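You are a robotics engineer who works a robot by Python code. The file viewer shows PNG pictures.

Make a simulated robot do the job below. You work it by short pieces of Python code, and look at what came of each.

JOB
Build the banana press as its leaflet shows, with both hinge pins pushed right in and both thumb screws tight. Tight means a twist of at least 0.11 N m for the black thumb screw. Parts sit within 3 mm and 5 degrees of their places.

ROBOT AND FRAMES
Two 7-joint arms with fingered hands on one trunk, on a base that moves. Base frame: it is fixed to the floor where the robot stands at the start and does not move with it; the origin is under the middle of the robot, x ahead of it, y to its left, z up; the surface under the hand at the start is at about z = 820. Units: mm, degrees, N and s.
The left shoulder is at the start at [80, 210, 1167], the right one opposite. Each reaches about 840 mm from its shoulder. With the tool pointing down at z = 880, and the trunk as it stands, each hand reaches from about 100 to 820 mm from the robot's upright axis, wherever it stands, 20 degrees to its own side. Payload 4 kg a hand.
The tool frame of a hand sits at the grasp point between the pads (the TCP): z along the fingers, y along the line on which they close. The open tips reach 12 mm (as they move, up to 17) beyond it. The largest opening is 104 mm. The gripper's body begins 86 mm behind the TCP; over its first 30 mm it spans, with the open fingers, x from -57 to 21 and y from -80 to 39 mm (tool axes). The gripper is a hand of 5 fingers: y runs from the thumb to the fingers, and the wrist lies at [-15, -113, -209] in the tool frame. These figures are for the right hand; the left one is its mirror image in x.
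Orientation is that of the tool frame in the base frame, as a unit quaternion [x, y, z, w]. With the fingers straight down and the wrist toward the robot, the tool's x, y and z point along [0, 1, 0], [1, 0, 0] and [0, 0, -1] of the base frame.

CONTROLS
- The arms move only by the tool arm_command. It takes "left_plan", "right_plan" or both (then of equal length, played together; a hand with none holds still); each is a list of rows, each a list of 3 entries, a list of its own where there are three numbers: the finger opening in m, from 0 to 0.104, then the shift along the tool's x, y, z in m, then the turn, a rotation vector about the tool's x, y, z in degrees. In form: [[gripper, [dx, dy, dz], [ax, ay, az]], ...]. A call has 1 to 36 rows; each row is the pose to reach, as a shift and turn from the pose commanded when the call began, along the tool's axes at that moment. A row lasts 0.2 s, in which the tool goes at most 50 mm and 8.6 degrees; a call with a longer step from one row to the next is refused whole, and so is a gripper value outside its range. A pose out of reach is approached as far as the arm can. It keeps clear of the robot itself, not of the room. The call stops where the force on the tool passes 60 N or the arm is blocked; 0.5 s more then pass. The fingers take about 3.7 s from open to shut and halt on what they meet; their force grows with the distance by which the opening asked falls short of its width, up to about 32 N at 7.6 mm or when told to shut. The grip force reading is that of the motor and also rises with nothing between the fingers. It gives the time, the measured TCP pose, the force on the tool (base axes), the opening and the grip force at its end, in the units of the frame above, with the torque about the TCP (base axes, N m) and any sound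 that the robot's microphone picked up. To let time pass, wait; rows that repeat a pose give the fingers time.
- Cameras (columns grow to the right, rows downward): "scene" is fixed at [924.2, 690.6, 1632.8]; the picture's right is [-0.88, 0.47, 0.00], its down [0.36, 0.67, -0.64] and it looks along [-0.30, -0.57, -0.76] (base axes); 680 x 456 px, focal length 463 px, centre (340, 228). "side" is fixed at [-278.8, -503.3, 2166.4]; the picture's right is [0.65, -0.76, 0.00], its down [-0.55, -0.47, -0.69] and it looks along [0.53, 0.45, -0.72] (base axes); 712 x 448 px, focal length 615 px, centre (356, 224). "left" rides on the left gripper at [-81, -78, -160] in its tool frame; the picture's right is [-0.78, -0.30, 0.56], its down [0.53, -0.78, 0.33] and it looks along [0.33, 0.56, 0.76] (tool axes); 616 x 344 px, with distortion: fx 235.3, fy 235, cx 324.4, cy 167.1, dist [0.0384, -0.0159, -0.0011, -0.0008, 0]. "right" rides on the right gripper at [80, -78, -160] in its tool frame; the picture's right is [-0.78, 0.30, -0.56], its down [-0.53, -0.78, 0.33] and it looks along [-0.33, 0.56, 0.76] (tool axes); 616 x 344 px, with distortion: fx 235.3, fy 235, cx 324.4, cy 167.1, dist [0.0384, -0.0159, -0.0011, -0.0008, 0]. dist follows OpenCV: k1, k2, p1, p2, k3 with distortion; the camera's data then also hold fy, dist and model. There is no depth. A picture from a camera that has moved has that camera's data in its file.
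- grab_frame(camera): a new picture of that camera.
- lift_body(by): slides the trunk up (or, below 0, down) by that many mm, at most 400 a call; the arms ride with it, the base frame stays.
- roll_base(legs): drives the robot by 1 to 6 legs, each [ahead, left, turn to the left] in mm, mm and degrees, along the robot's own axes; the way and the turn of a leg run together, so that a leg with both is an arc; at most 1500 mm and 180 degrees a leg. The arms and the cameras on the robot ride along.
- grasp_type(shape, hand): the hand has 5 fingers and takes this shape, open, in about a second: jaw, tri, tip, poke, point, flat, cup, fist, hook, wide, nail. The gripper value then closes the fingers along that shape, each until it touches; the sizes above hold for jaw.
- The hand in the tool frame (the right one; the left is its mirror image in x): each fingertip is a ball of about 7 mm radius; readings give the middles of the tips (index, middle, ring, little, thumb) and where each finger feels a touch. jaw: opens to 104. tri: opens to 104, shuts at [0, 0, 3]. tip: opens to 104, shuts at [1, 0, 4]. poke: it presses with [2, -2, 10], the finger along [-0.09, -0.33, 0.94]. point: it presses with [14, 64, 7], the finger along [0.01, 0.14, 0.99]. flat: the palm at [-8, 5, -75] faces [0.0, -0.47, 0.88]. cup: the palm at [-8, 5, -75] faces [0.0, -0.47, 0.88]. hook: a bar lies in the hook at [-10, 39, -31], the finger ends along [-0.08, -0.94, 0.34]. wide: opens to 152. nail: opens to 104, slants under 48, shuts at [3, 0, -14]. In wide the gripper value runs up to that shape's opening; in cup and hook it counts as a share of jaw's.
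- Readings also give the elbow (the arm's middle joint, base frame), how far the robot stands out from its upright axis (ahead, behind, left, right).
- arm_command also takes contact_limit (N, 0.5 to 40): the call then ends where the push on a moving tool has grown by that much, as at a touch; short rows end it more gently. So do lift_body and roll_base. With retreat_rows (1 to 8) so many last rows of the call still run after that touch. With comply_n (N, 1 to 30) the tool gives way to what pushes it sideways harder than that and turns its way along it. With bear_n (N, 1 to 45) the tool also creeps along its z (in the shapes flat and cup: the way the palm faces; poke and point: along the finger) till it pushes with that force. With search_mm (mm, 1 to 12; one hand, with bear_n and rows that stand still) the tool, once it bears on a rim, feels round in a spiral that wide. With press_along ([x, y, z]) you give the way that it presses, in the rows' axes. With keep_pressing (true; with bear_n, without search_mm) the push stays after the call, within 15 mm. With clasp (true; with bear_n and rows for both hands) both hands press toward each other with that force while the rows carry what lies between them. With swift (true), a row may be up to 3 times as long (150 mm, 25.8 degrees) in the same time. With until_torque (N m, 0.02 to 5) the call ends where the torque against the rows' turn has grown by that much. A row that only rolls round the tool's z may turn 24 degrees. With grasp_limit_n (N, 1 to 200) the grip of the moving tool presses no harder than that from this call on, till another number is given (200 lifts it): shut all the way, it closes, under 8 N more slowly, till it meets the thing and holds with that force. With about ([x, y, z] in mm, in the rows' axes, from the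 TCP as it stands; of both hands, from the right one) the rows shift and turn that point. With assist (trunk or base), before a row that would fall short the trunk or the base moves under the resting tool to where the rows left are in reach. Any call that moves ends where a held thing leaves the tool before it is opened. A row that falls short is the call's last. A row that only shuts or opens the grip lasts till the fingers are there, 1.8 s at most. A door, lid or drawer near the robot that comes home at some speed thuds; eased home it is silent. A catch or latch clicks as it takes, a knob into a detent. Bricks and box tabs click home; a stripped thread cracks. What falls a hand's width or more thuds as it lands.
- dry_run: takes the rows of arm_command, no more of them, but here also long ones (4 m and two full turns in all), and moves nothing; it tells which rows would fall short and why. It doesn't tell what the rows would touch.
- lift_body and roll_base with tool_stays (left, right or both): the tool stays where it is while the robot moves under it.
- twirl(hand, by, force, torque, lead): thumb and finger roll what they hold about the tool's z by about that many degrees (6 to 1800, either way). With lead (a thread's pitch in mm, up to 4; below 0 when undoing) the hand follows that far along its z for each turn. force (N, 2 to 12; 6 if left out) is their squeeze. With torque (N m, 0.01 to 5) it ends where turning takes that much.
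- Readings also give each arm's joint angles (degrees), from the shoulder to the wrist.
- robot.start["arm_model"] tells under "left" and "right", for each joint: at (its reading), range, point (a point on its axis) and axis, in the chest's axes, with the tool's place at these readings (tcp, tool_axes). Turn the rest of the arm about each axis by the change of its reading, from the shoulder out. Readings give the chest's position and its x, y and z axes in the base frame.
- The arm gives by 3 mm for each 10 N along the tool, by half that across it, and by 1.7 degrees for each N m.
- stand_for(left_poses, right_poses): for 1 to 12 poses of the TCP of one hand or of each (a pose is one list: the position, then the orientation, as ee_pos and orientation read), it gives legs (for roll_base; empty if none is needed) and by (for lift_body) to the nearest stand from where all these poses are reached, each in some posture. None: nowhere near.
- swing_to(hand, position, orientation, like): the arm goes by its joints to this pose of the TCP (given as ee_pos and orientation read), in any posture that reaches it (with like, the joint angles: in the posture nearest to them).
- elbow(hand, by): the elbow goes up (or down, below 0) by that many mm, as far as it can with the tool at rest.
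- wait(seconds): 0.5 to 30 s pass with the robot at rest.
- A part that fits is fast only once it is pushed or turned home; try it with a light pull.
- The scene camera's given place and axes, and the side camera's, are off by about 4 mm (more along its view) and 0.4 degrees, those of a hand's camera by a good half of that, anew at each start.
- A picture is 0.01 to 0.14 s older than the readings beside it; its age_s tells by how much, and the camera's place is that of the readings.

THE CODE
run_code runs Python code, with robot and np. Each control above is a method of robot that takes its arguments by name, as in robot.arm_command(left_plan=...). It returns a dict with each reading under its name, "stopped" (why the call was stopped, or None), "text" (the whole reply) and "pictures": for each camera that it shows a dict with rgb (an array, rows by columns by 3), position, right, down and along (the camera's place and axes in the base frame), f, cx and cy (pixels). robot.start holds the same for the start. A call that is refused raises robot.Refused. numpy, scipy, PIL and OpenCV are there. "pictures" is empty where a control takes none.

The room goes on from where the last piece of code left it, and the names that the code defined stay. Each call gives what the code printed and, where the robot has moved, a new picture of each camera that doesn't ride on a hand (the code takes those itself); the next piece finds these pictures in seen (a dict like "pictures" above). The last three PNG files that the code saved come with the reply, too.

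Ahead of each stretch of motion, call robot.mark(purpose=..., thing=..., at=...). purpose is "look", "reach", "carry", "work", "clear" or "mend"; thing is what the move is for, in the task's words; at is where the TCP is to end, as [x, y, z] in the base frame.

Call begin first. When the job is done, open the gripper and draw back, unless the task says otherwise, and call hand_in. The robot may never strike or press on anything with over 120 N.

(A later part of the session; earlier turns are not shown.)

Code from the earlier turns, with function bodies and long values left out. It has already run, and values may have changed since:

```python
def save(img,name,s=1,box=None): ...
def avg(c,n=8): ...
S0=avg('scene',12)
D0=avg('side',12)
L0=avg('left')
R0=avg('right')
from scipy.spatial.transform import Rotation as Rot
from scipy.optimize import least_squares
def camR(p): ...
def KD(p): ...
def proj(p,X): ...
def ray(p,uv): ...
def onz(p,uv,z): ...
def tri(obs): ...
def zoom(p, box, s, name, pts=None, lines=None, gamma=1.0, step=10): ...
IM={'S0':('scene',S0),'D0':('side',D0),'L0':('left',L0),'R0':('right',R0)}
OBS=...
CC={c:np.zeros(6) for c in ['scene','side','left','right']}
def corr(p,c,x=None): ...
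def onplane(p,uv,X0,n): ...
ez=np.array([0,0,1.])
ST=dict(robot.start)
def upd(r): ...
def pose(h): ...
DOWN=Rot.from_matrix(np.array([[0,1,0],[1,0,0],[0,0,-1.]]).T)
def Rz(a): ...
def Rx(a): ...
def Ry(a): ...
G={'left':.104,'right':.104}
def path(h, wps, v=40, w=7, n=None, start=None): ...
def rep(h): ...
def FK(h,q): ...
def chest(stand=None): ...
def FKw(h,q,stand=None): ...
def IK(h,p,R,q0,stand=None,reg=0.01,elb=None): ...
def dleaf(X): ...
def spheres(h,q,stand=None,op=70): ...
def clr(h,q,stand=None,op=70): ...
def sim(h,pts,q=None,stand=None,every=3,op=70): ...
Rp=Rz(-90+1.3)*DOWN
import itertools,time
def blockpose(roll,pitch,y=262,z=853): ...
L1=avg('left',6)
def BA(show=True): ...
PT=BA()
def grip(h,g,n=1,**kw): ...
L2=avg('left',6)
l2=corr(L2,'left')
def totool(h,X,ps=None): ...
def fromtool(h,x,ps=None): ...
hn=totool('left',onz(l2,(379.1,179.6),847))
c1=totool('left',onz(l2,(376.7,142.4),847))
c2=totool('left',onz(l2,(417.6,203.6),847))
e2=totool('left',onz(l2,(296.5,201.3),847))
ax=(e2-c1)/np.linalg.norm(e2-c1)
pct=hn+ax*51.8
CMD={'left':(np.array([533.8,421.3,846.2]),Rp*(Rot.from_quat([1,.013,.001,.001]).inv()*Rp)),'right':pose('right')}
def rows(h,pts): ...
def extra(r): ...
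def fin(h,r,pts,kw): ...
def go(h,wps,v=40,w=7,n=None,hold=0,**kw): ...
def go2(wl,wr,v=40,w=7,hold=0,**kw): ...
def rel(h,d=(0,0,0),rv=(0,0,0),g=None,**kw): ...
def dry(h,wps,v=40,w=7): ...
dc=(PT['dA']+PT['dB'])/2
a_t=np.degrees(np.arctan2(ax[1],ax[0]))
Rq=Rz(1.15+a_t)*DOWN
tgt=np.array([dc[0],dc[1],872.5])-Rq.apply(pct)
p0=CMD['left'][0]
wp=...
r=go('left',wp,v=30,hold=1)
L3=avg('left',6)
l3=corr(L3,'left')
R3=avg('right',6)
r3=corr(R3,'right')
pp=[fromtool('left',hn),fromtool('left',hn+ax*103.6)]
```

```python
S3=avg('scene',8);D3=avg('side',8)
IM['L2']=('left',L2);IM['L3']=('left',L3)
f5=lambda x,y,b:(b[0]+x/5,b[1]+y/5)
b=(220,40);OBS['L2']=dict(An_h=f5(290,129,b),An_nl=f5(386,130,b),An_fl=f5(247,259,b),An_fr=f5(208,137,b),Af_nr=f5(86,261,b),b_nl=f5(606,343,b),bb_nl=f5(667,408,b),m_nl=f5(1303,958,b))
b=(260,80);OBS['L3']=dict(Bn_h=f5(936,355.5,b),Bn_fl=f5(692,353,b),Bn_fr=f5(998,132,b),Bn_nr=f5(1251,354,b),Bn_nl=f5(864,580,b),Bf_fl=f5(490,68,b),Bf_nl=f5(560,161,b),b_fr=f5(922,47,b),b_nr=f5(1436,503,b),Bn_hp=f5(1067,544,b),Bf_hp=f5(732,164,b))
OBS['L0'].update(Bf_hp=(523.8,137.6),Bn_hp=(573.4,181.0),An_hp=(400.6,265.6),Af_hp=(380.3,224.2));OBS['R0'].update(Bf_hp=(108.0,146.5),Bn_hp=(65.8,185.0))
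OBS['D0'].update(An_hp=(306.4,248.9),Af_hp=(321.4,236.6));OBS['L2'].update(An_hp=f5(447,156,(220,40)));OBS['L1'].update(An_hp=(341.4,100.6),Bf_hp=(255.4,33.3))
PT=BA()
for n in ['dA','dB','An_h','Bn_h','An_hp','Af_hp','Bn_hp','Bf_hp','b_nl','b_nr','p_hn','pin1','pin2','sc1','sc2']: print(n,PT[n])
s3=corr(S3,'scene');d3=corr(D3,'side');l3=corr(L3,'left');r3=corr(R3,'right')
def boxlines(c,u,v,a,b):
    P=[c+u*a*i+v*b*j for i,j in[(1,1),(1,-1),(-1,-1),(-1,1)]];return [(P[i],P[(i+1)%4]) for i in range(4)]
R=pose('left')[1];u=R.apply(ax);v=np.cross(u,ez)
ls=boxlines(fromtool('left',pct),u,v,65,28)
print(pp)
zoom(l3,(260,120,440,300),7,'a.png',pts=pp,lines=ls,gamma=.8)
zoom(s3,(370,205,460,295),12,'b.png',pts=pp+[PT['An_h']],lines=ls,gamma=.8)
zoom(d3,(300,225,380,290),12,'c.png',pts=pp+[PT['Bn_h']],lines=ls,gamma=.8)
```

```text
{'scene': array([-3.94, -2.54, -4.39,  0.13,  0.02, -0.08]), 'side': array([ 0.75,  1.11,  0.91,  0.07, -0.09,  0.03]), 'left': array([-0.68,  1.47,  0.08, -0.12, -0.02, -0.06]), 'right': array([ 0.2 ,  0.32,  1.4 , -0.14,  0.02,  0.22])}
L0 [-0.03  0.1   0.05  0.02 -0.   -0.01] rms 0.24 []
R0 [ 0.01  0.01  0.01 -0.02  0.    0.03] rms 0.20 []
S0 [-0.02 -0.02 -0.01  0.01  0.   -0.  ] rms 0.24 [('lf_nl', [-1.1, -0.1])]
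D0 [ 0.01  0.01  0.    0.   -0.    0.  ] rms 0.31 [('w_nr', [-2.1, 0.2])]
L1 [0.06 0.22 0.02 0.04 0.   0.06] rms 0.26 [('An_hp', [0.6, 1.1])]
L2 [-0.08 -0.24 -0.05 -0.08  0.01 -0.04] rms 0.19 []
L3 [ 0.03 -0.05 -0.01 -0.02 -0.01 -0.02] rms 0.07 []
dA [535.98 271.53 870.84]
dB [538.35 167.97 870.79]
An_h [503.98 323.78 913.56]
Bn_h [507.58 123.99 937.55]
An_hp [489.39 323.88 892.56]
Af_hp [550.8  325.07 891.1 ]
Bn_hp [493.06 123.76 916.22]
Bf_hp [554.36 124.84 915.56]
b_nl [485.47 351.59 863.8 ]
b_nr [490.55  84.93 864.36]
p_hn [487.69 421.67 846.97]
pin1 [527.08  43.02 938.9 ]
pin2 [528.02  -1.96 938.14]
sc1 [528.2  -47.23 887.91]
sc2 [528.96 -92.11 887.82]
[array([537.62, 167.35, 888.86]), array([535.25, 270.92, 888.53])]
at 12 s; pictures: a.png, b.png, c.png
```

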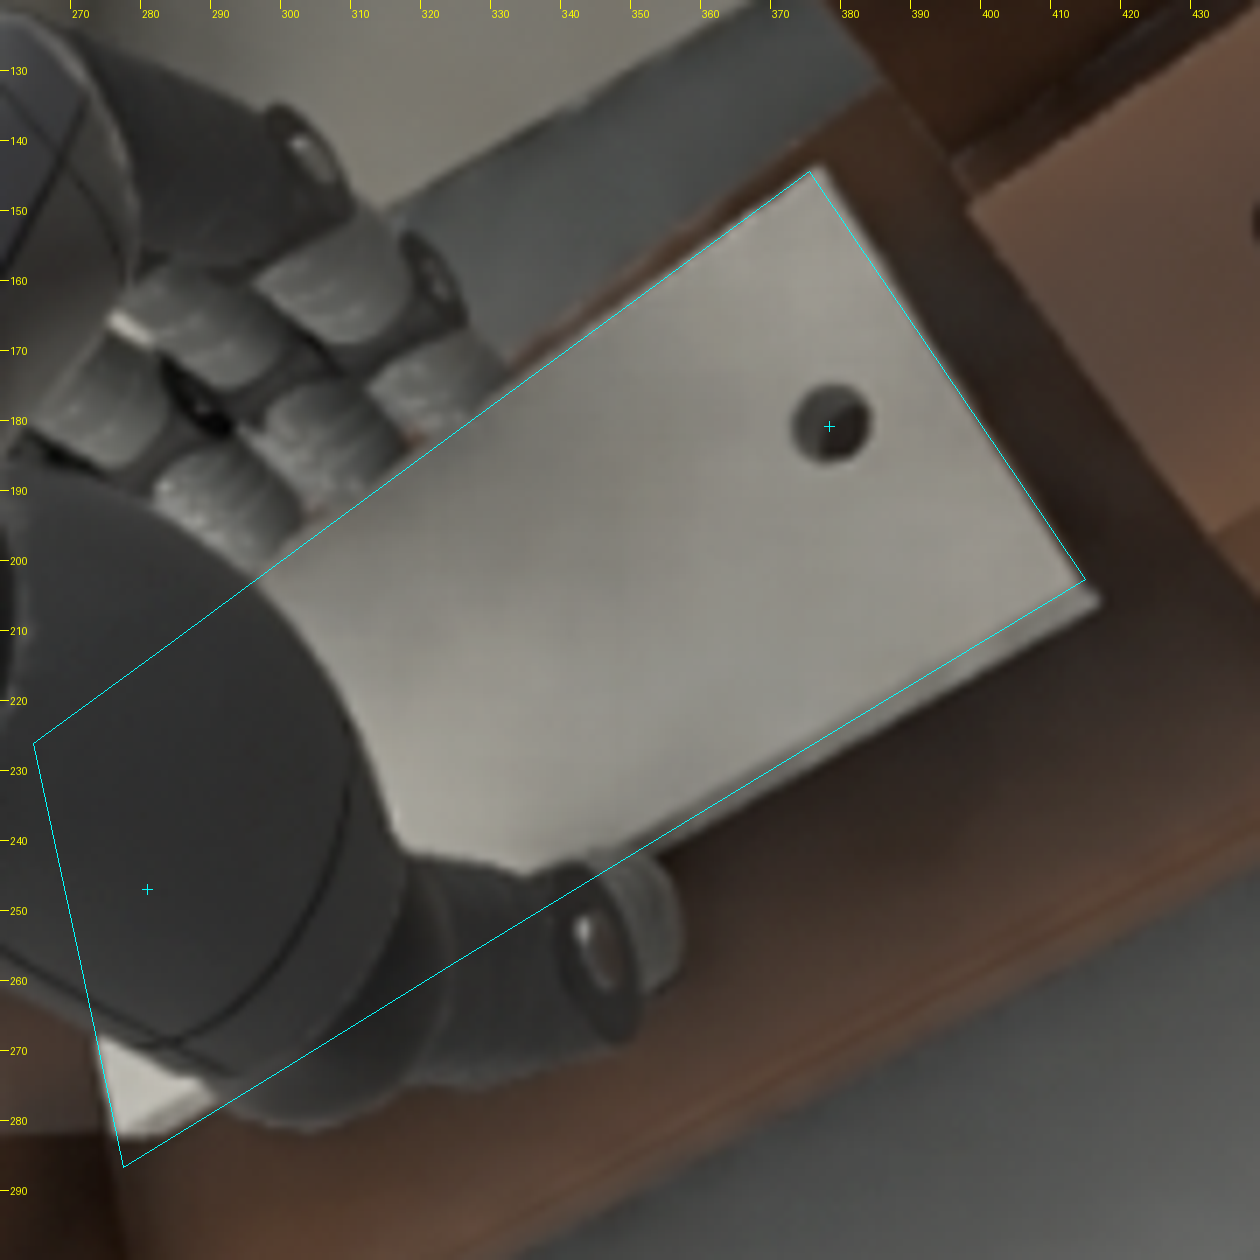

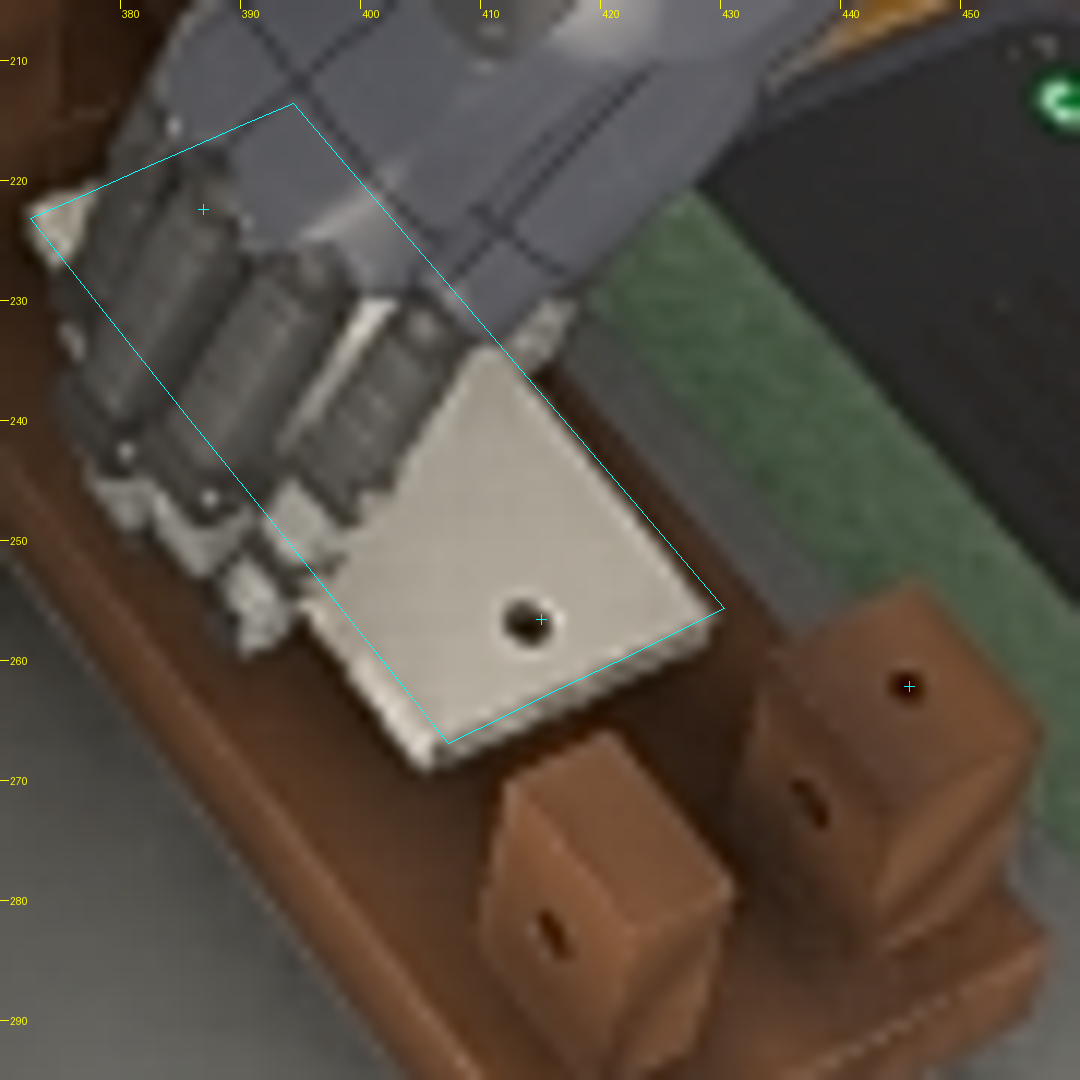

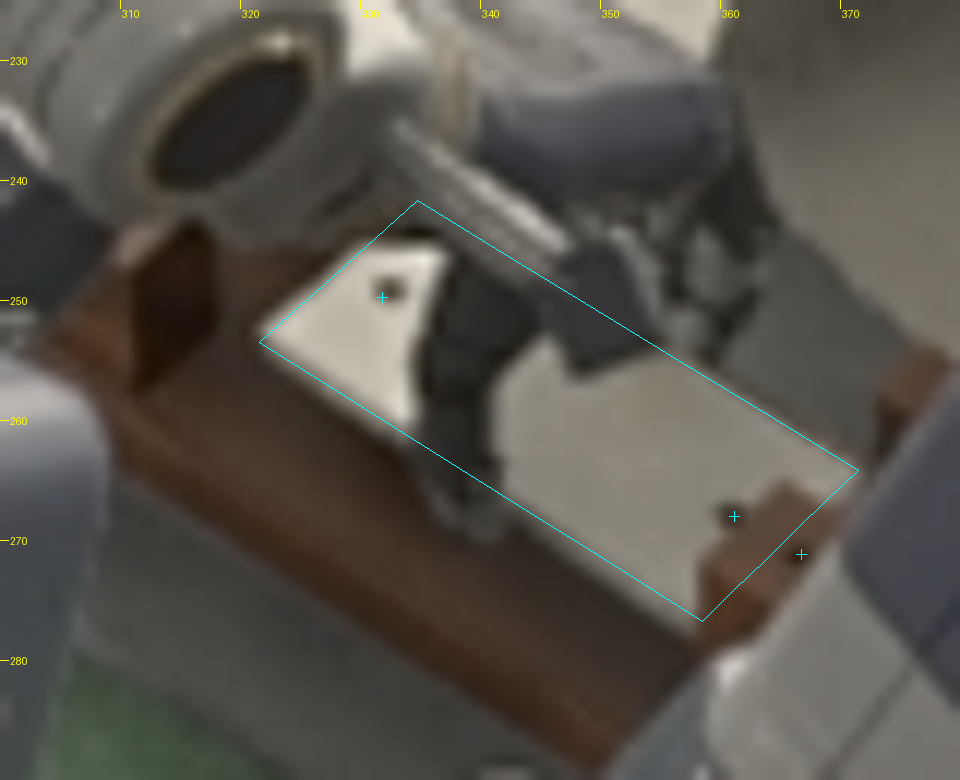

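```python
def blob(p,uv,r=4,dark=True):
    # centroid of a dark spot near uv (continuous pixel coords)
    g=p['rgb'].astype(float).mean(2); uv=np.array(uv,float)
    for it in range(4):
        yy,xx=np.mgrid[0:g.shape[0],0:g.shape[1]]; d=np.hypot(xx+.5-uv[0],yy+.5-uv[1])
        m=d<r; bg=np.median(g[(d>=r)&(d<r+1.2)]); w=(bg-g[m])*(1 if dark else -1); w=np.clip(w/(.5*w.max()),0,1); w[w<.2]=0
        uv=np.array([(w*(xx[m]+.5)).sum(),(w*(yy[m]+.5)).sum()])/w.sum()
    return uv
a=[blob(s3,(413.9,256.9),3.2),blob(d3,(332.4,249.1),2.5)];print(a)
hA,e=tri([(s3,a[0]),(d3,a[1])]);print(hA,e)
a=[blob(l3,(378.8,180.4),8),blob(r3,(64,145.2),6.5)];print(a)
hB,e=tri([(l3,a[0]),(r3,a[1])]);print(hB,e)
print(PT['dA']-hA,PT['dB']-hB,np.linalg.norm(hA-hB))
print(np.degrees(np.arctan2(-(hA-hB)[0],(hA-hB)[1])))
for z in (888.5,):
    a,b=onz(l3,(260+1078/7,120+585/7),z),onz(l3,(260+150/7,120+1122/7),z);print(a,b,np.degrees(np.arctan2(-(b-a)[0],(b-a)[1])))
    a,b=onz(l3,(260+820/7,120+160/7),z),onz(l3,(260+258/7,120+575/7),z);print(a,b,np.degrees(np.arctan2(-(b-a)[0],(b-a)[1])))
```

```text
[array([413.98, 257.02]), array([332.51, 249.25])]
[537.9  270.85 888.73] [[0.1, 0.0], [0.1, -0.0]]
[array([378.78, 180.63]), array([ 64.1, 145.4])]
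[537.4  166.83 889.31] [[0.2, 0.0], [-0.0, -0.1]]
[ -1.92   0.69 -17.89] [  0.95   1.14 -18.52] 104.0217939951541
-0.2763901768124465
[509.97 154.43 888.5 ] [510.   278.17 888.5 ] -0.010759005918016084
[566.64 153.17 888.5 ] [564.38 241.99 888.5 ] 1.4554531737175054
at 12 s; pictures: none, as the robot has not moved
```

```python
r=rel('left',(-.4,1.0,-8),(0,0,1.4),n=3,hold=1)
def holes():
    global s3,d3,l3,r3
    s3=corr(avg('scene',6),'scene');d3=corr(avg('side',6),'side');l3=corr(avg('left',4),'left');r3=corr(avg('right',4),'right')
    z=pose('left')[0][2]-1.3
    A=np.r_[PT['dA'][:2],z];B=np.r_[PT['dB'][:2],z]
    hA,e=tri([(s3,blob(s3,proj(s3,A),3.2)),(d3,blob(d3,proj(d3,A),2.5))]);print(hA,e,PT['dA']-hA)
    hB,e=tri([(l3,blob(l3,proj(l3,B),8)),(r3,blob(r3,proj(r3,B),5.5))]);print(hB,e,PT['dB']-hB, PT['dB']-onz(l3,blob(l3,proj(l3,B),8),z+.3))
    print('ref',proj(l3,PT['Bn_h'])-blob(l3,proj(l3,PT['Bn_h']),12))
    zoom(l3,(300,110,480,260),7,'a.png',pts=[PT['dB'],PT['Bn_h']],gamma=.8)
    zoom(s3,(370,205,460,295),10,'b.png',pts=[PT['dA'],PT['An_h']],gamma=.8)
holes()
```

```text
left t 13.1 p [540.  215.1 883.2] y [1.0, -0.017, -0.003] z [-0.003, -0.003, -1.0] F [0.6, 0.2, 0.0] T [0.0, -0.01, 0.01] open 49.7 gf 11.8 stop None
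   err [-0.14 -0.12  3.1 ] [-0.16  0.16 -0.43] q [36.2, 34.6, -43.5, 100.8, 17.7, -88.3, 14.5]
   > left_touch: [[-5.9, 26.1, 4.6], [10.5, 25.8, 4.0], [26.5, 24.6, 0.9], -, [-0.4, -29.9, 2.7]]
[537.41 273.2  879.45] [[0.2, 0.1], [0.1, -0.0]] [-1.43 -1.67 -8.61]
[538.17 168.78 878.65] [[-1.0, -0.2], [0.2, 0.5]] [ 0.18 -0.81 -7.86] [  2.46   0.44 -11.41]
ref [-3.79 -2.12]
at 13 s; pictures: scene, side, a.png, b.png
```

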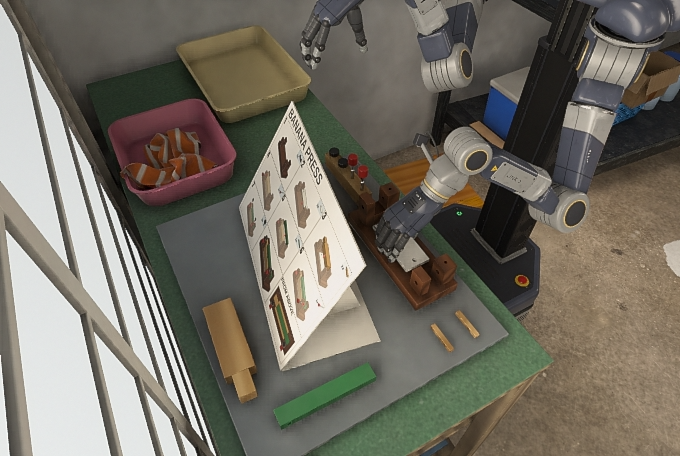

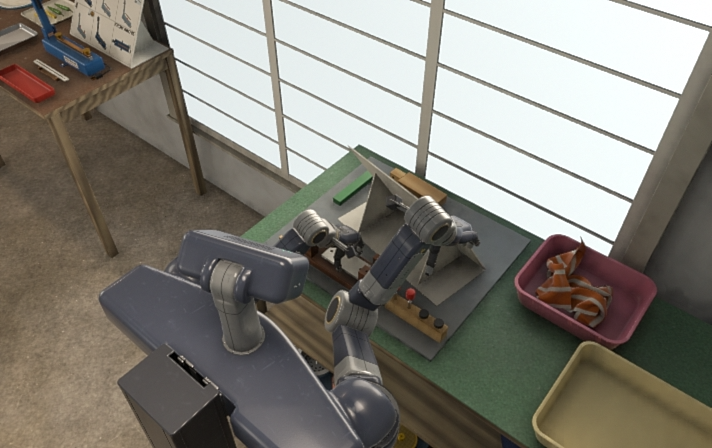

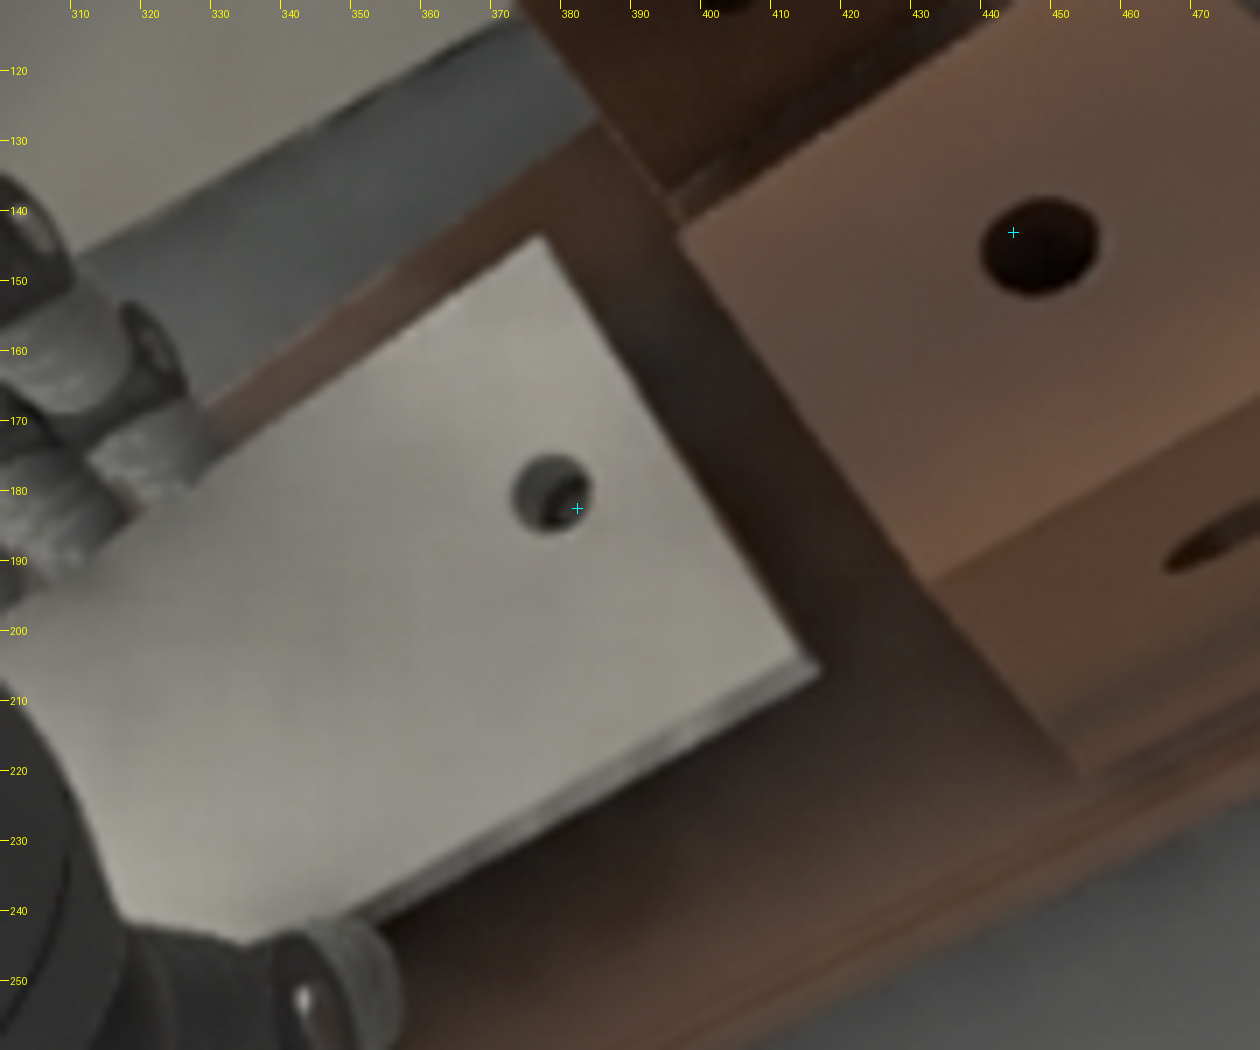

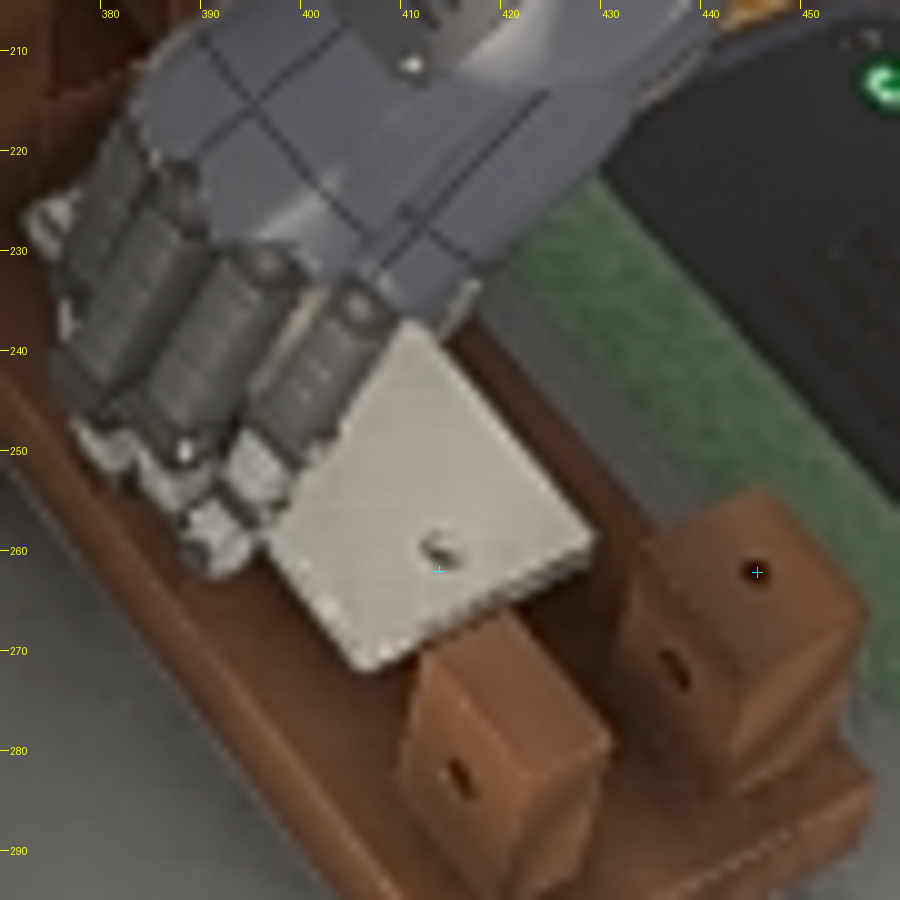

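```python
from scipy.ndimage import map_coordinates, gaussian_filter
BO=np.array([537.2,219.75,864.2]);BR=Rz(1.1)
tob=lambda X:BR.inv().apply(np.array(X)-BO)
frb=lambda x:BO+BR.apply(np.array(x,float))
for n in PT:
    if n[:2] in('An','Af','Bn','Bf','b_','bb','br','dA','dB'): print(n,tob(PT[n]),end='; ')
MP=dict(un0=-45.9,un1=-16.6,uf0=15.6,uf1=34.9,vA0=87.9,vA1=121.3,vB0=-112.2,vB1=-78.5,hA=48.5,hB=73.2,hbr=29.2,bu=48.7,bv=133.2,bt=21.8,zA=27.6,zB=51.7,uh=-31.3)
def base_boxes(m):
    return [((m['un0'],m['vA0'],0),(m['un1'],m['vA1'],m['hA'])),((m['uf0'],m['vA0'],0),(m['uf1'],m['vA1'],m['hA'])),
            ((m['un0'],m['vB0'],0),(m['un1'],m['vB1'],m['hB'])),((m['uf0'],m['vB0'],0),(m['uf1'],m['vB1'],m['hB'])),
            ((m['un1'],m['vB0'],0),(m['uf0'],m['vB1'],m['hbr'])),((-m['bu']-.5,-m['bv']-.5,-m['bt']),(m['bu']-.5,m['bv']-.5,0))]
def base_holes(m):
    vA=(m['vA0']+m['vA1'])/2;vB=(m['vB0']+m['vB1'])/2
    return dict(An_h=(m['uh'],vA,m['hA']),Bn_h=(m['uh'],vB,m['hB']),An_hp=(m['un0'],vA,m['zA']),Af_hp=(m['uf0'],vA,m['zA']),Bn_hp=(m['un0'],vB,m['zB']),Bf_hp=(m['uf0'],vB,m['zB']))
def edge_samples(boxes,step=2.5):
    S=[]
    for bi,(lo,hi) in enumerate(boxes):
        for a in range(3):
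            o=[i for i in range(3) if i!=a];L=hi[a]-lo[a];n=max(2,int(L/step/(2 if L>80 else 1)))
            for i in(0,1):
                for j in(0,1):
                    for t in np.linspace(2.5/L,1-2.5/L,n):
                        f=np.zeros(3);f[a]=t;f[o[0]]=i;f[o[1]]=j;S.append((bi,a,*f))
    return np.array(S)
def epts(boxes,S):
    B=np.array(boxes,float);bi=S[:,0].astype(int);return B[bi,0]+S[:,2:]*(B[bi,1]-B[bi,0])
def visible(X,c,boxes):
    ok=np.ones(len(X),bool);d=c-X
    for lo,hi in boxes:
        lo=np.array(lo)+.15;hi=np.array(hi)-.15
        t0=(lo-X)/d;t1=(hi-X)/d;a=np.minimum(t0,t1).max(1);b=np.maximum(t0,t1).min(1)
        ok&=~((a<b)&(b>0))
    return ok
brown=lambda c:(c[...,0]>c[...,1]*1.17)&(c[...,0]>c[...,2]*1.3)
def match(p,boxes,O,R,rng,col=brown,occ=(),step=2.5,thr=3.5):
    S=edge_samples(boxes,step);x=epts(boxes,S);c=R.inv().apply(p['position']-O)
    ok=visible(x,c,list(boxes)+list(occ));S=S[ok];x=x[ok];X=O+R.apply(x)
    Xc=(X-p['position'])@camR(p).T; uv=proj(p,X);H,W=p['rgb'].shape[:2]
    ok=(Xc[:,2]>30)&(np.hypot(Xc[:,0],Xc[:,1])<1.6*Xc[:,2])&(uv[:,0]>6)&(uv[:,0]<W-6)&(uv[:,1]>6)&(uv[:,1]<H-6);S=S[ok];X=X[ok];uv=uv[ok]
    if len(S)<3: return S[:0],np.zeros((0,2)),np.zeros((0,2))
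    t=proj(p,X+R.apply(np.eye(3)[S[:,1].astype(int)]))-uv;t/=np.linalg.norm(t,axis=1)[:,None];n=np.c_[-t[:,1],t[:,0]]
    s=np.arange(-rng-1,rng+1.01,.25);img=gaussian_filter(p['rgb'].astype(float),(.5,.5,0));prof=0
    for k in(-1,0,1):
        Q=uv[:,None]+n[:,None]*s[None,:,None]+k*t[:,None]-.5
        prof=prof+np.stack([map_coordinates(img[...,ch],[Q[...,1],Q[...,0]],order=3,mode='nearest') for ch in range(3)],-1)/3
    g=np.linalg.norm(prof[:,4:]-prof[:,:-4],axis=2);s2=s[2:-2]
    i=np.argmax(g*np.exp(-.5*(s2/rng/1.2)**2),1);ok=(i>1)&(i<len(s2)-2);i=np.clip(i,2,len(s2)-3);r=np.arange(len(i))
    for _ in range(2): i=np.clip(i+(g[r,i+1]>g[r,i])*1-(g[r,i-1]>g[r,i])*1,1,len(s2)-2)
    a,b,cc=g[r,i-1],g[r,i],g[r,i+1];ok&=(b>=a)&(b>=cc)&(b>thr);off=s2[i]+.25*.5*(a-cc)/(a-2*b+cc-1e-9)
    ok&=col(prof[r,np.clip(i+2-7,0,len(s)-1)])|col(prof[r,np.clip(i+2+7,0,len(s)-1)])
    return S[ok],(uv+n*off[:,None])[ok],n[ok]
def moved(p,x,c):
    q=dict(p);R=Rot.from_rotvec(np.radians(x[3:]));q['position']=c+R.apply(p['position']-c)+x[:3]
    q['right'],q['down'],q['along']=R.apply(camR(p));return q
def cam_tcp(p,h): return p['position']+camR(p).T@TC[h][0]
TC={}
for h,p in(('left',L0),('right',R0)):
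    TC[h]=(camR(p)@(np.array(robot.start[h+'_ee_pos'])-p['position']),camR(p)@Rot.from_quat(robot.start[h+'_orientation']).as_matrix())
OCC=[]
def locate(P,h,rngs=(5,3,2,1.5),show=True):
    # corrects a hand picture's pose by the base's edges; gives the picture and the true tool pose
    p=corr(P,h);c=cam_tcp(P,h);x=np.zeros(6);sg=np.array([1.2,1.2,1.2,.3,.3,.3])
    for rng in rngs:
        S,uv,n=match(moved(p,x,c),base_boxes(MP),BO,BR,rng,occ=OCC);X=frb(epts(base_boxes(MP),S))
        s=least_squares(lambda x:np.r_[((proj(moved(p,x,c),X)-uv)*n).sum(1)/(rng*.25),x/sg],x,loss='cauchy');x=s.x
    if show: print('locate',h,x,'n',len(S),'mad px %.2f'%(np.median(np.abs(s.fun[:-6]))*rng*.25))
    Rt=Rot.from_rotvec(np.radians(x[3:]))*Rot.from_matrix(camR(P).T@TC[h][1])
    return moved(p,x,c),(c+x[:3],Rt)
print()
L4=avg('left',6)
for P_,h in((L0,'left'),(L1,'left'),(L2,'left'),(L3,'left'),(R0,'right'),(L4,'left')): q,tp=locate(P_,h);print(tp[0],cam_tcp(P_,h))
print(CMD['left'][0],pose('left')[0])
def blines(boxes,O,R):
    L=[]
    for lo,hi in boxes:
        for a in range(3):
            o=[i for i in range(3) if i!=a]
            for i in(lo,hi):
                for j in(lo,hi):
                    p=np.zeros(3);p[o[0]]=i[o[0]];p[o[1]]=j[o[1]];q=p.copy();p[a]=lo[a];q[a]=hi[a];L.append((O+R.apply(p),O+R.apply(q)))
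    return L
zoom(q,(340,50,570,240),6,'a.png',lines=blines(base_boxes(MP),BO,BR),pts=[frb(v) for v in base_holes(MP).values()],gamma=.7)
```

```text
Af_fl [ 34.88 121.42  47.61]; Af_fr [34.69 88.   48.38]; Af_hp [ 15.62 105.04  26.9 ]; Af_nl [ 15.58 121.01  47.76]; Af_nr [15.55 87.73 48.66]; An_fl [-16.61 121.31  48.47]; An_fr [-16.28  87.43  48.85]; An_h [-31.22 104.65  49.36]; An_hp [-45.8  105.03  28.36]; An_nl [-45.27 121.4   48.44]; An_nr [-45.23  87.65  48.64]; Bf_fl [ 34.96 -78.69  72.88]; Bf_fr [  34.75 -112.09   73.18]; Bf_hp [ 15.33 -95.22  51.36]; Bf_nl [ 15.65 -78.88  72.5 ]; Bf_nr [  15.56 -111.87   72.59]; Bn_fl [-16.42 -78.12  72.89]; Bn_fr [ -16.02 -112.13   73.48]; Bn_h [-31.46 -95.17  73.35]; Bn_hp [-45.98 -95.13  52.02]; Bn_nl [-45.6  -78.44  73.25]; Bn_nr [ -45.5  -112.52   72.33]; b_fr [  48.08 -134.33    0.01]; b_nl [-49.19 132.81  -0.4 ]; b_nr [ -49.23 -133.9     0.16]; bb_nl [-49.08 133.52 -22.14]; br_fl [ 14.58 -78.85  28.94]; dA [-0.22 51.8   6.64]; dB [  0.16 -51.79   6.59]; 
locate left [-1.01  0.08 -0.27 -0.02 -0.33  0.01] n 721 mad px 0.30
[ 522.69  305.78 1073.93] [ 523.7  305.7 1074.2]
locate left [ 0.55 -0.96 -2.18 -0.34 -0.35  0.07] n 587 mad px 0.35
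[536.33 422.87 898.25] [535.77 423.83 900.43]
locate left [ 0.58 -0.72 -0.09  0.25 -0.78 -0.01] n 457 mad px 0.36
[535.25 419.67 846.78] [534.66 420.39 846.87]
locate left [-0.04 -0.28  0.42 -0.04 -0.4   0.16] n 463 mad px 0.33
[538.86 213.03 889.37] [538.9  213.31 888.95]
locate right [-2.23 -0.5   0.32  0.05 -0.45 -0.06] n 420 mad px 0.28
[ 519.07  -83.3  1143.62] [ 521.3  -82.8 1143.3]
locate left [ 1.82  0.47  0.17 -0.04 -0.59  0.28] n 448 mad px 0.32
[538.78 214.51 881.36] [536.95 214.03 881.19]
[540.14 215.22 880.1 ] [540.  215.1 883.2]
at 13 s; pictures: a.png
```

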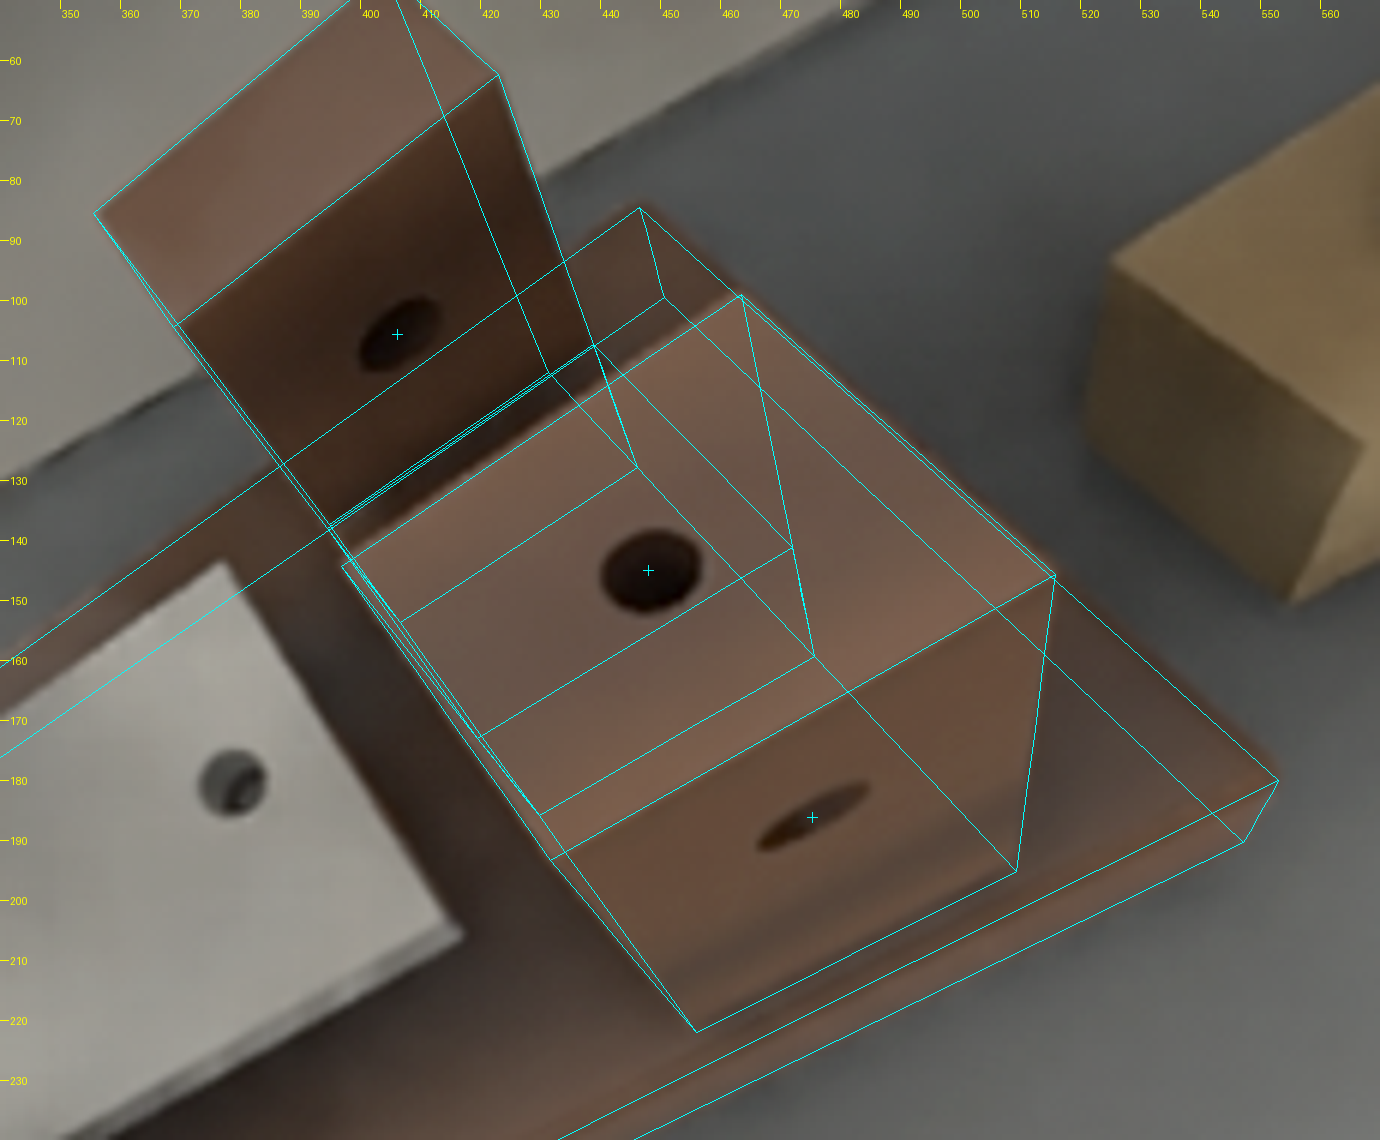

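```python
r=robot.grab_frame(camera='left');print(r.get('left_ee_pos'),r.get('left_orientation'),r['pictures']['left']['position'],ST['left_orientation'])
MP.update(bu0=-49.2,bu1=48.8,bv0=-134.5,bv1=133.2)
def base_boxes(m):
    return [((m['un0'],m['vA0'],0),(m['un1'],m['vA1'],m['hA'])),((m['uf0'],m['vA0'],0),(m['uf1'],m['vA1'],m['hA'])),
            ((m['un0'],m['vB0'],0),(m['un1'],m['vB1'],m['hB'])),((m['uf0'],m['vB0'],0),(m['uf1'],m['vB1'],m['hB'])),
            ((m['un1'],m['vB0'],0),(m['uf0'],m['vB1'],m['hbr'])),((m['bu0'],m['bv0'],-m['bt']),(m['bu1'],m['bv1'],0))]
IM['L4']=('left',L4);OBS['L4']=dict(Bn_h=tuple(blob(L4,(448.5,145.2),12)),Bn_hp=(475.7,186.0),Bf_hp=(406.7,105.7))
def GA():
    global BO,BR
    ks=list(IM);cs=list(CC);mk=[k for k in MP if k not in('bu','bv')];m0=np.array([MP[k] for k in mk]);nm=len(mk)
    x=np.r_[np.concatenate([CC[c] for c in cs]),np.zeros(6*len(ks)),np.zeros(nm),np.zeros(6)];o1=24+6*len(ks)
    ctr={k:(cam_tcp(IM[k][1],IM[k][0]) if IM[k][0] in TC else BO) for k in ks}
    def un(x):
        m=dict(zip(mk,m0+x[o1:o1+nm]));O=BO+x[-6:-3];R=Rot.from_rotvec(np.radians(x[-3:]))*BR
        return m,O,R,{k:moved(corr(IM[k][1],IM[k][0],x[6*cs.index(IM[k][0]):][:6]),x[24+6*j:30+6*j],ctr[k]) for j,k in enumerate(ks)}
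    for rng in(4,2,1.5):
        m,O,R,C=un(x);M={k:match(C[k],base_boxes(m),O,R,rng if IM[k][0] in TC else 1.5,step=4) for k in ks}
        def f(x):
            m,O,R,C=un(x);r=[x[:24]/np.r_[[3,3,5,.3,.3,.3]*2,[1.6,1.6,2.5,.2,.2,.2]*2],x[o1:o1+nm]/1.5,x[-6:]/[5,5,5,.15,.15,1]]
            for j,k in enumerate(ks):
                r.append(x[24+6*j:30+6*j]/(np.array([1,1,1,.2,.2,.2])*(1 if IM[k][0] in TC else .01)))
                S,uv,n=M[k];e=((proj(C[k],O+R.apply(epts(base_boxes(m),S)))-uv)*n).sum(1)/(.25*rng)
                r.append(np.sign(e)*np.sqrt(np.log1p(e**2))*.5)
                for nme,v in base_holes(m).items():
                    if nme in OBS.get(k,{}): r.append((proj(C[k],O+R.apply(v))-OBS[k][nme])/(.4 if 'hp' in nme else .2))
            return np.concatenate(r)
        x=least_squares(f,x,max_nfev=8).x
    m,BO,BR,C=un(x);MP.update(m)
    for i,c in enumerate(cs): CC[c]=x[6*i:6*i+6]
    print(CC);print({k:round(v,1) for k,v in MP.items()});print(BO,np.degrees(BR.as_rotvec()))
    for j,k in enumerate(ks): print(k,x[24+6*j:30+6*j])
    return C
t0=time.time();C=GA();print(time.time()-t0)
for n in PT:
    ob=[(C[k],OBS[k][n]) for k in OBS if n in OBS[k]]; PT[n]=tri(ob)[0]
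for n in ['dA','dB','pin1','pin2','sc1','sc2','p_hn','m_nl','gb_nl']: print(n,PT[n],tob(PT[n]))
s3=corr(S3,'scene');d3=corr(D3,'side');r3=dict(C['R0'],rgb=R3['rgb'])
hA,e=tri([(s3,(413.98,257.02)),(d3,(332.51,249.25))]);print('L3 time',tob(hA),e)
hB,e=tri([(C['L3'],(378.78,180.5)),(r3,(64.1,145.4))]);print(tob(hB),e)
tr=lambda X:C['L4']['position']+camR(C['L4']).T@(camR(C['L3'])@(X-C['L3']['position']))
print('now',tob(tr(hA)),tob(tr(hB)))
```

```text
None None [ 459.3  135.5 1041.9] [0.713, 0.701, -0.002, 0.0]
{'scene': array([-1.86,  0.72, -2.34, -0.08,  0.11, -0.05]), 'side': array([-0.05,  0.79, -1.78,  0.07, -0.13,  0.11]), 'left': array([-0.82,  0.93,  0.28, -0.04, -0.  , -0.07]), 'right': array([ 0.47,  0.38,  1.08, -0.1 ,  0.03,  0.1 ])}
{'un0': np.float64(-45.6), 'un1': np.float64(-15.7), 'uf0': np.float64(15.6), 'uf1': np.float64(34.8), 'vA0': np.float64(87.5), 'vA1': np.float64(121.3), 'vB0': np.float64(-112.3), 'vB1': np.float64(-78.4), 'hA': np.float64(47.8), 'hB': np.float64(72.2), 'hbr': np.float64(28.0), 'bu': 48.7, 'bv': 133.2, 'bt': np.float64(23.7), 'zA': np.float64(27.0), 'zB': np.float64(50.5), 'uh': np.float64(-31.1), 'bu0': np.float64(-49.6), 'bu1': np.float64(47.9), 'bv0': np.float64(-134.2), 'bv1': np.float64(133.3)}
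[536.76 219.99 865.47] [0.06 0.05 1.07]
S0 [ 0.  0.  0. -0.  0. -0.]
D0 [-0. -0. -0. -0. -0. -0.]
L0 [-0.49 -0.18 -0.3   0.01 -0.05 -0.02]
R0 [ 0.04 -0.28 -0.08  0.02 -0.03  0.15]
L1 [ 0.13  0.3  -0.59 -0.15  0.04 -0.01]
L2 [-0.07 -0.38  0.23  0.1  -0.04 -0.14]
L3 [-0.72 -0.08  0.41 -0.    0.11 -0.04]
L4 [ 0.98  0.66  0.26 -0.03 -0.04  0.1 ]
7.289364576339722
dA [535.82 271.46 871.53] [ 0.01 51.48  6.01]
dB [538.27 168.02 871.01] [  0.53 -51.99   5.59]
pin1 [526.71  43.08 939.19] [ -13.42 -176.62   73.89]
pin2 [527.85  -2.07 938.66] [ -13.12 -221.78   73.41]
sc1 [528.13 -47.49 888.62] [ -13.65 -267.25   23.42]
sc2 [528.9  -92.35 888.56] [ -13.72 -312.12   23.4 ]
p_hn [487.57 421.47 847.47] [-45.41 202.34 -18.24]
m_nl [450.83 474.41 831.39] [-81.14 255.94 -34.4 ]
gb_nl [721.21 434.31 833.33] [188.45 210.8  -32.2 ]
L3 time [ 2.04 50.71 23.64] [[-0.1, -0.0], [-0.0, 0.0]]
[ -0.51 -53.08  24.33] [[-0.0, -0.0], [0.0, 0.0]]
now [ 0.84 52.16 15.64] [  0.09 -51.65  16.49]
at 13 s; pictures: none, as the robot has not moved
```

```python
r=rel('left',(-.3,-.5,-11),(0,0,.4),n=6,contact_limit=4)
def look(h,n=4,**k):
    P=avg(h,n);q,tp=locate(P,h,**k);print('tcp',tp[0],'in base',tob(tp[0]),'cmd-true',CMD[h][0]-tp[0],np.degrees((CMD[h][1]*tp[1].inv()).as_rotvec()));return q,tp
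q,tp=look('left')
tr=lambda X:q['position']+camR(q).T@(camR(C['L3'])@(X-C['L3']['position']))
print('now',tob(tr(hA)),tob(tr(hB)))
zoom(q,(300,110,480,280),7,'a.png',pts=[PT['dB']],gamma=.8)
s=corr(avg('scene',6),'scene');zoom(s,(370,205,460,295),10,'b.png',pts=[PT['dA']],gamma=.8)
```

```text
left t 14.6 p [538.9 214.6 879. ] y [1.0, -0.006, -0.0] z [0.0, 0.003, -1.0] F [1.0, -0.3, 0.4] T [-0.02, -0.01, -0.05] open 49.1 gf 11.9 stop stopped in row 5 (left hand): the force on the tool changed by as much as was asked; the commanded pose now lies on the row's line, as far along as the tool got
   err [-0.94 -0.12  9.9 ] [ 0.16 -0.   -0.18] q [36.2, 33.7, -43.8, 100.9, 16.4, -87.6, 14.8]
   > left_touch: [[-7.0, 26.9, 5.4], [10.6, 26.0, 3.6], [26.7, 25.5, -0.4], -, [-0.2, -30.1, 2.9]]
   > stopped in row 5 (left hand): the force on the tool changed by as much as was asked; the commanded pose now lies on the row's line, as far along as the tool got
locate left [-0.85  0.27  0.7   0.05  0.01 -0.1 ] n 446 mad px 0.17
tcp [537.72 214.36 877.12] in base [ 0.84 -5.64 11.66] cmd-true [1.18 0.24 1.88] [-0.02  0.    0.08]
now [ 0.15 51.83 11.69] [  0.24 -51.99  11.84]
at 15 s; pictures: scene, side, a.png, b.png
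```

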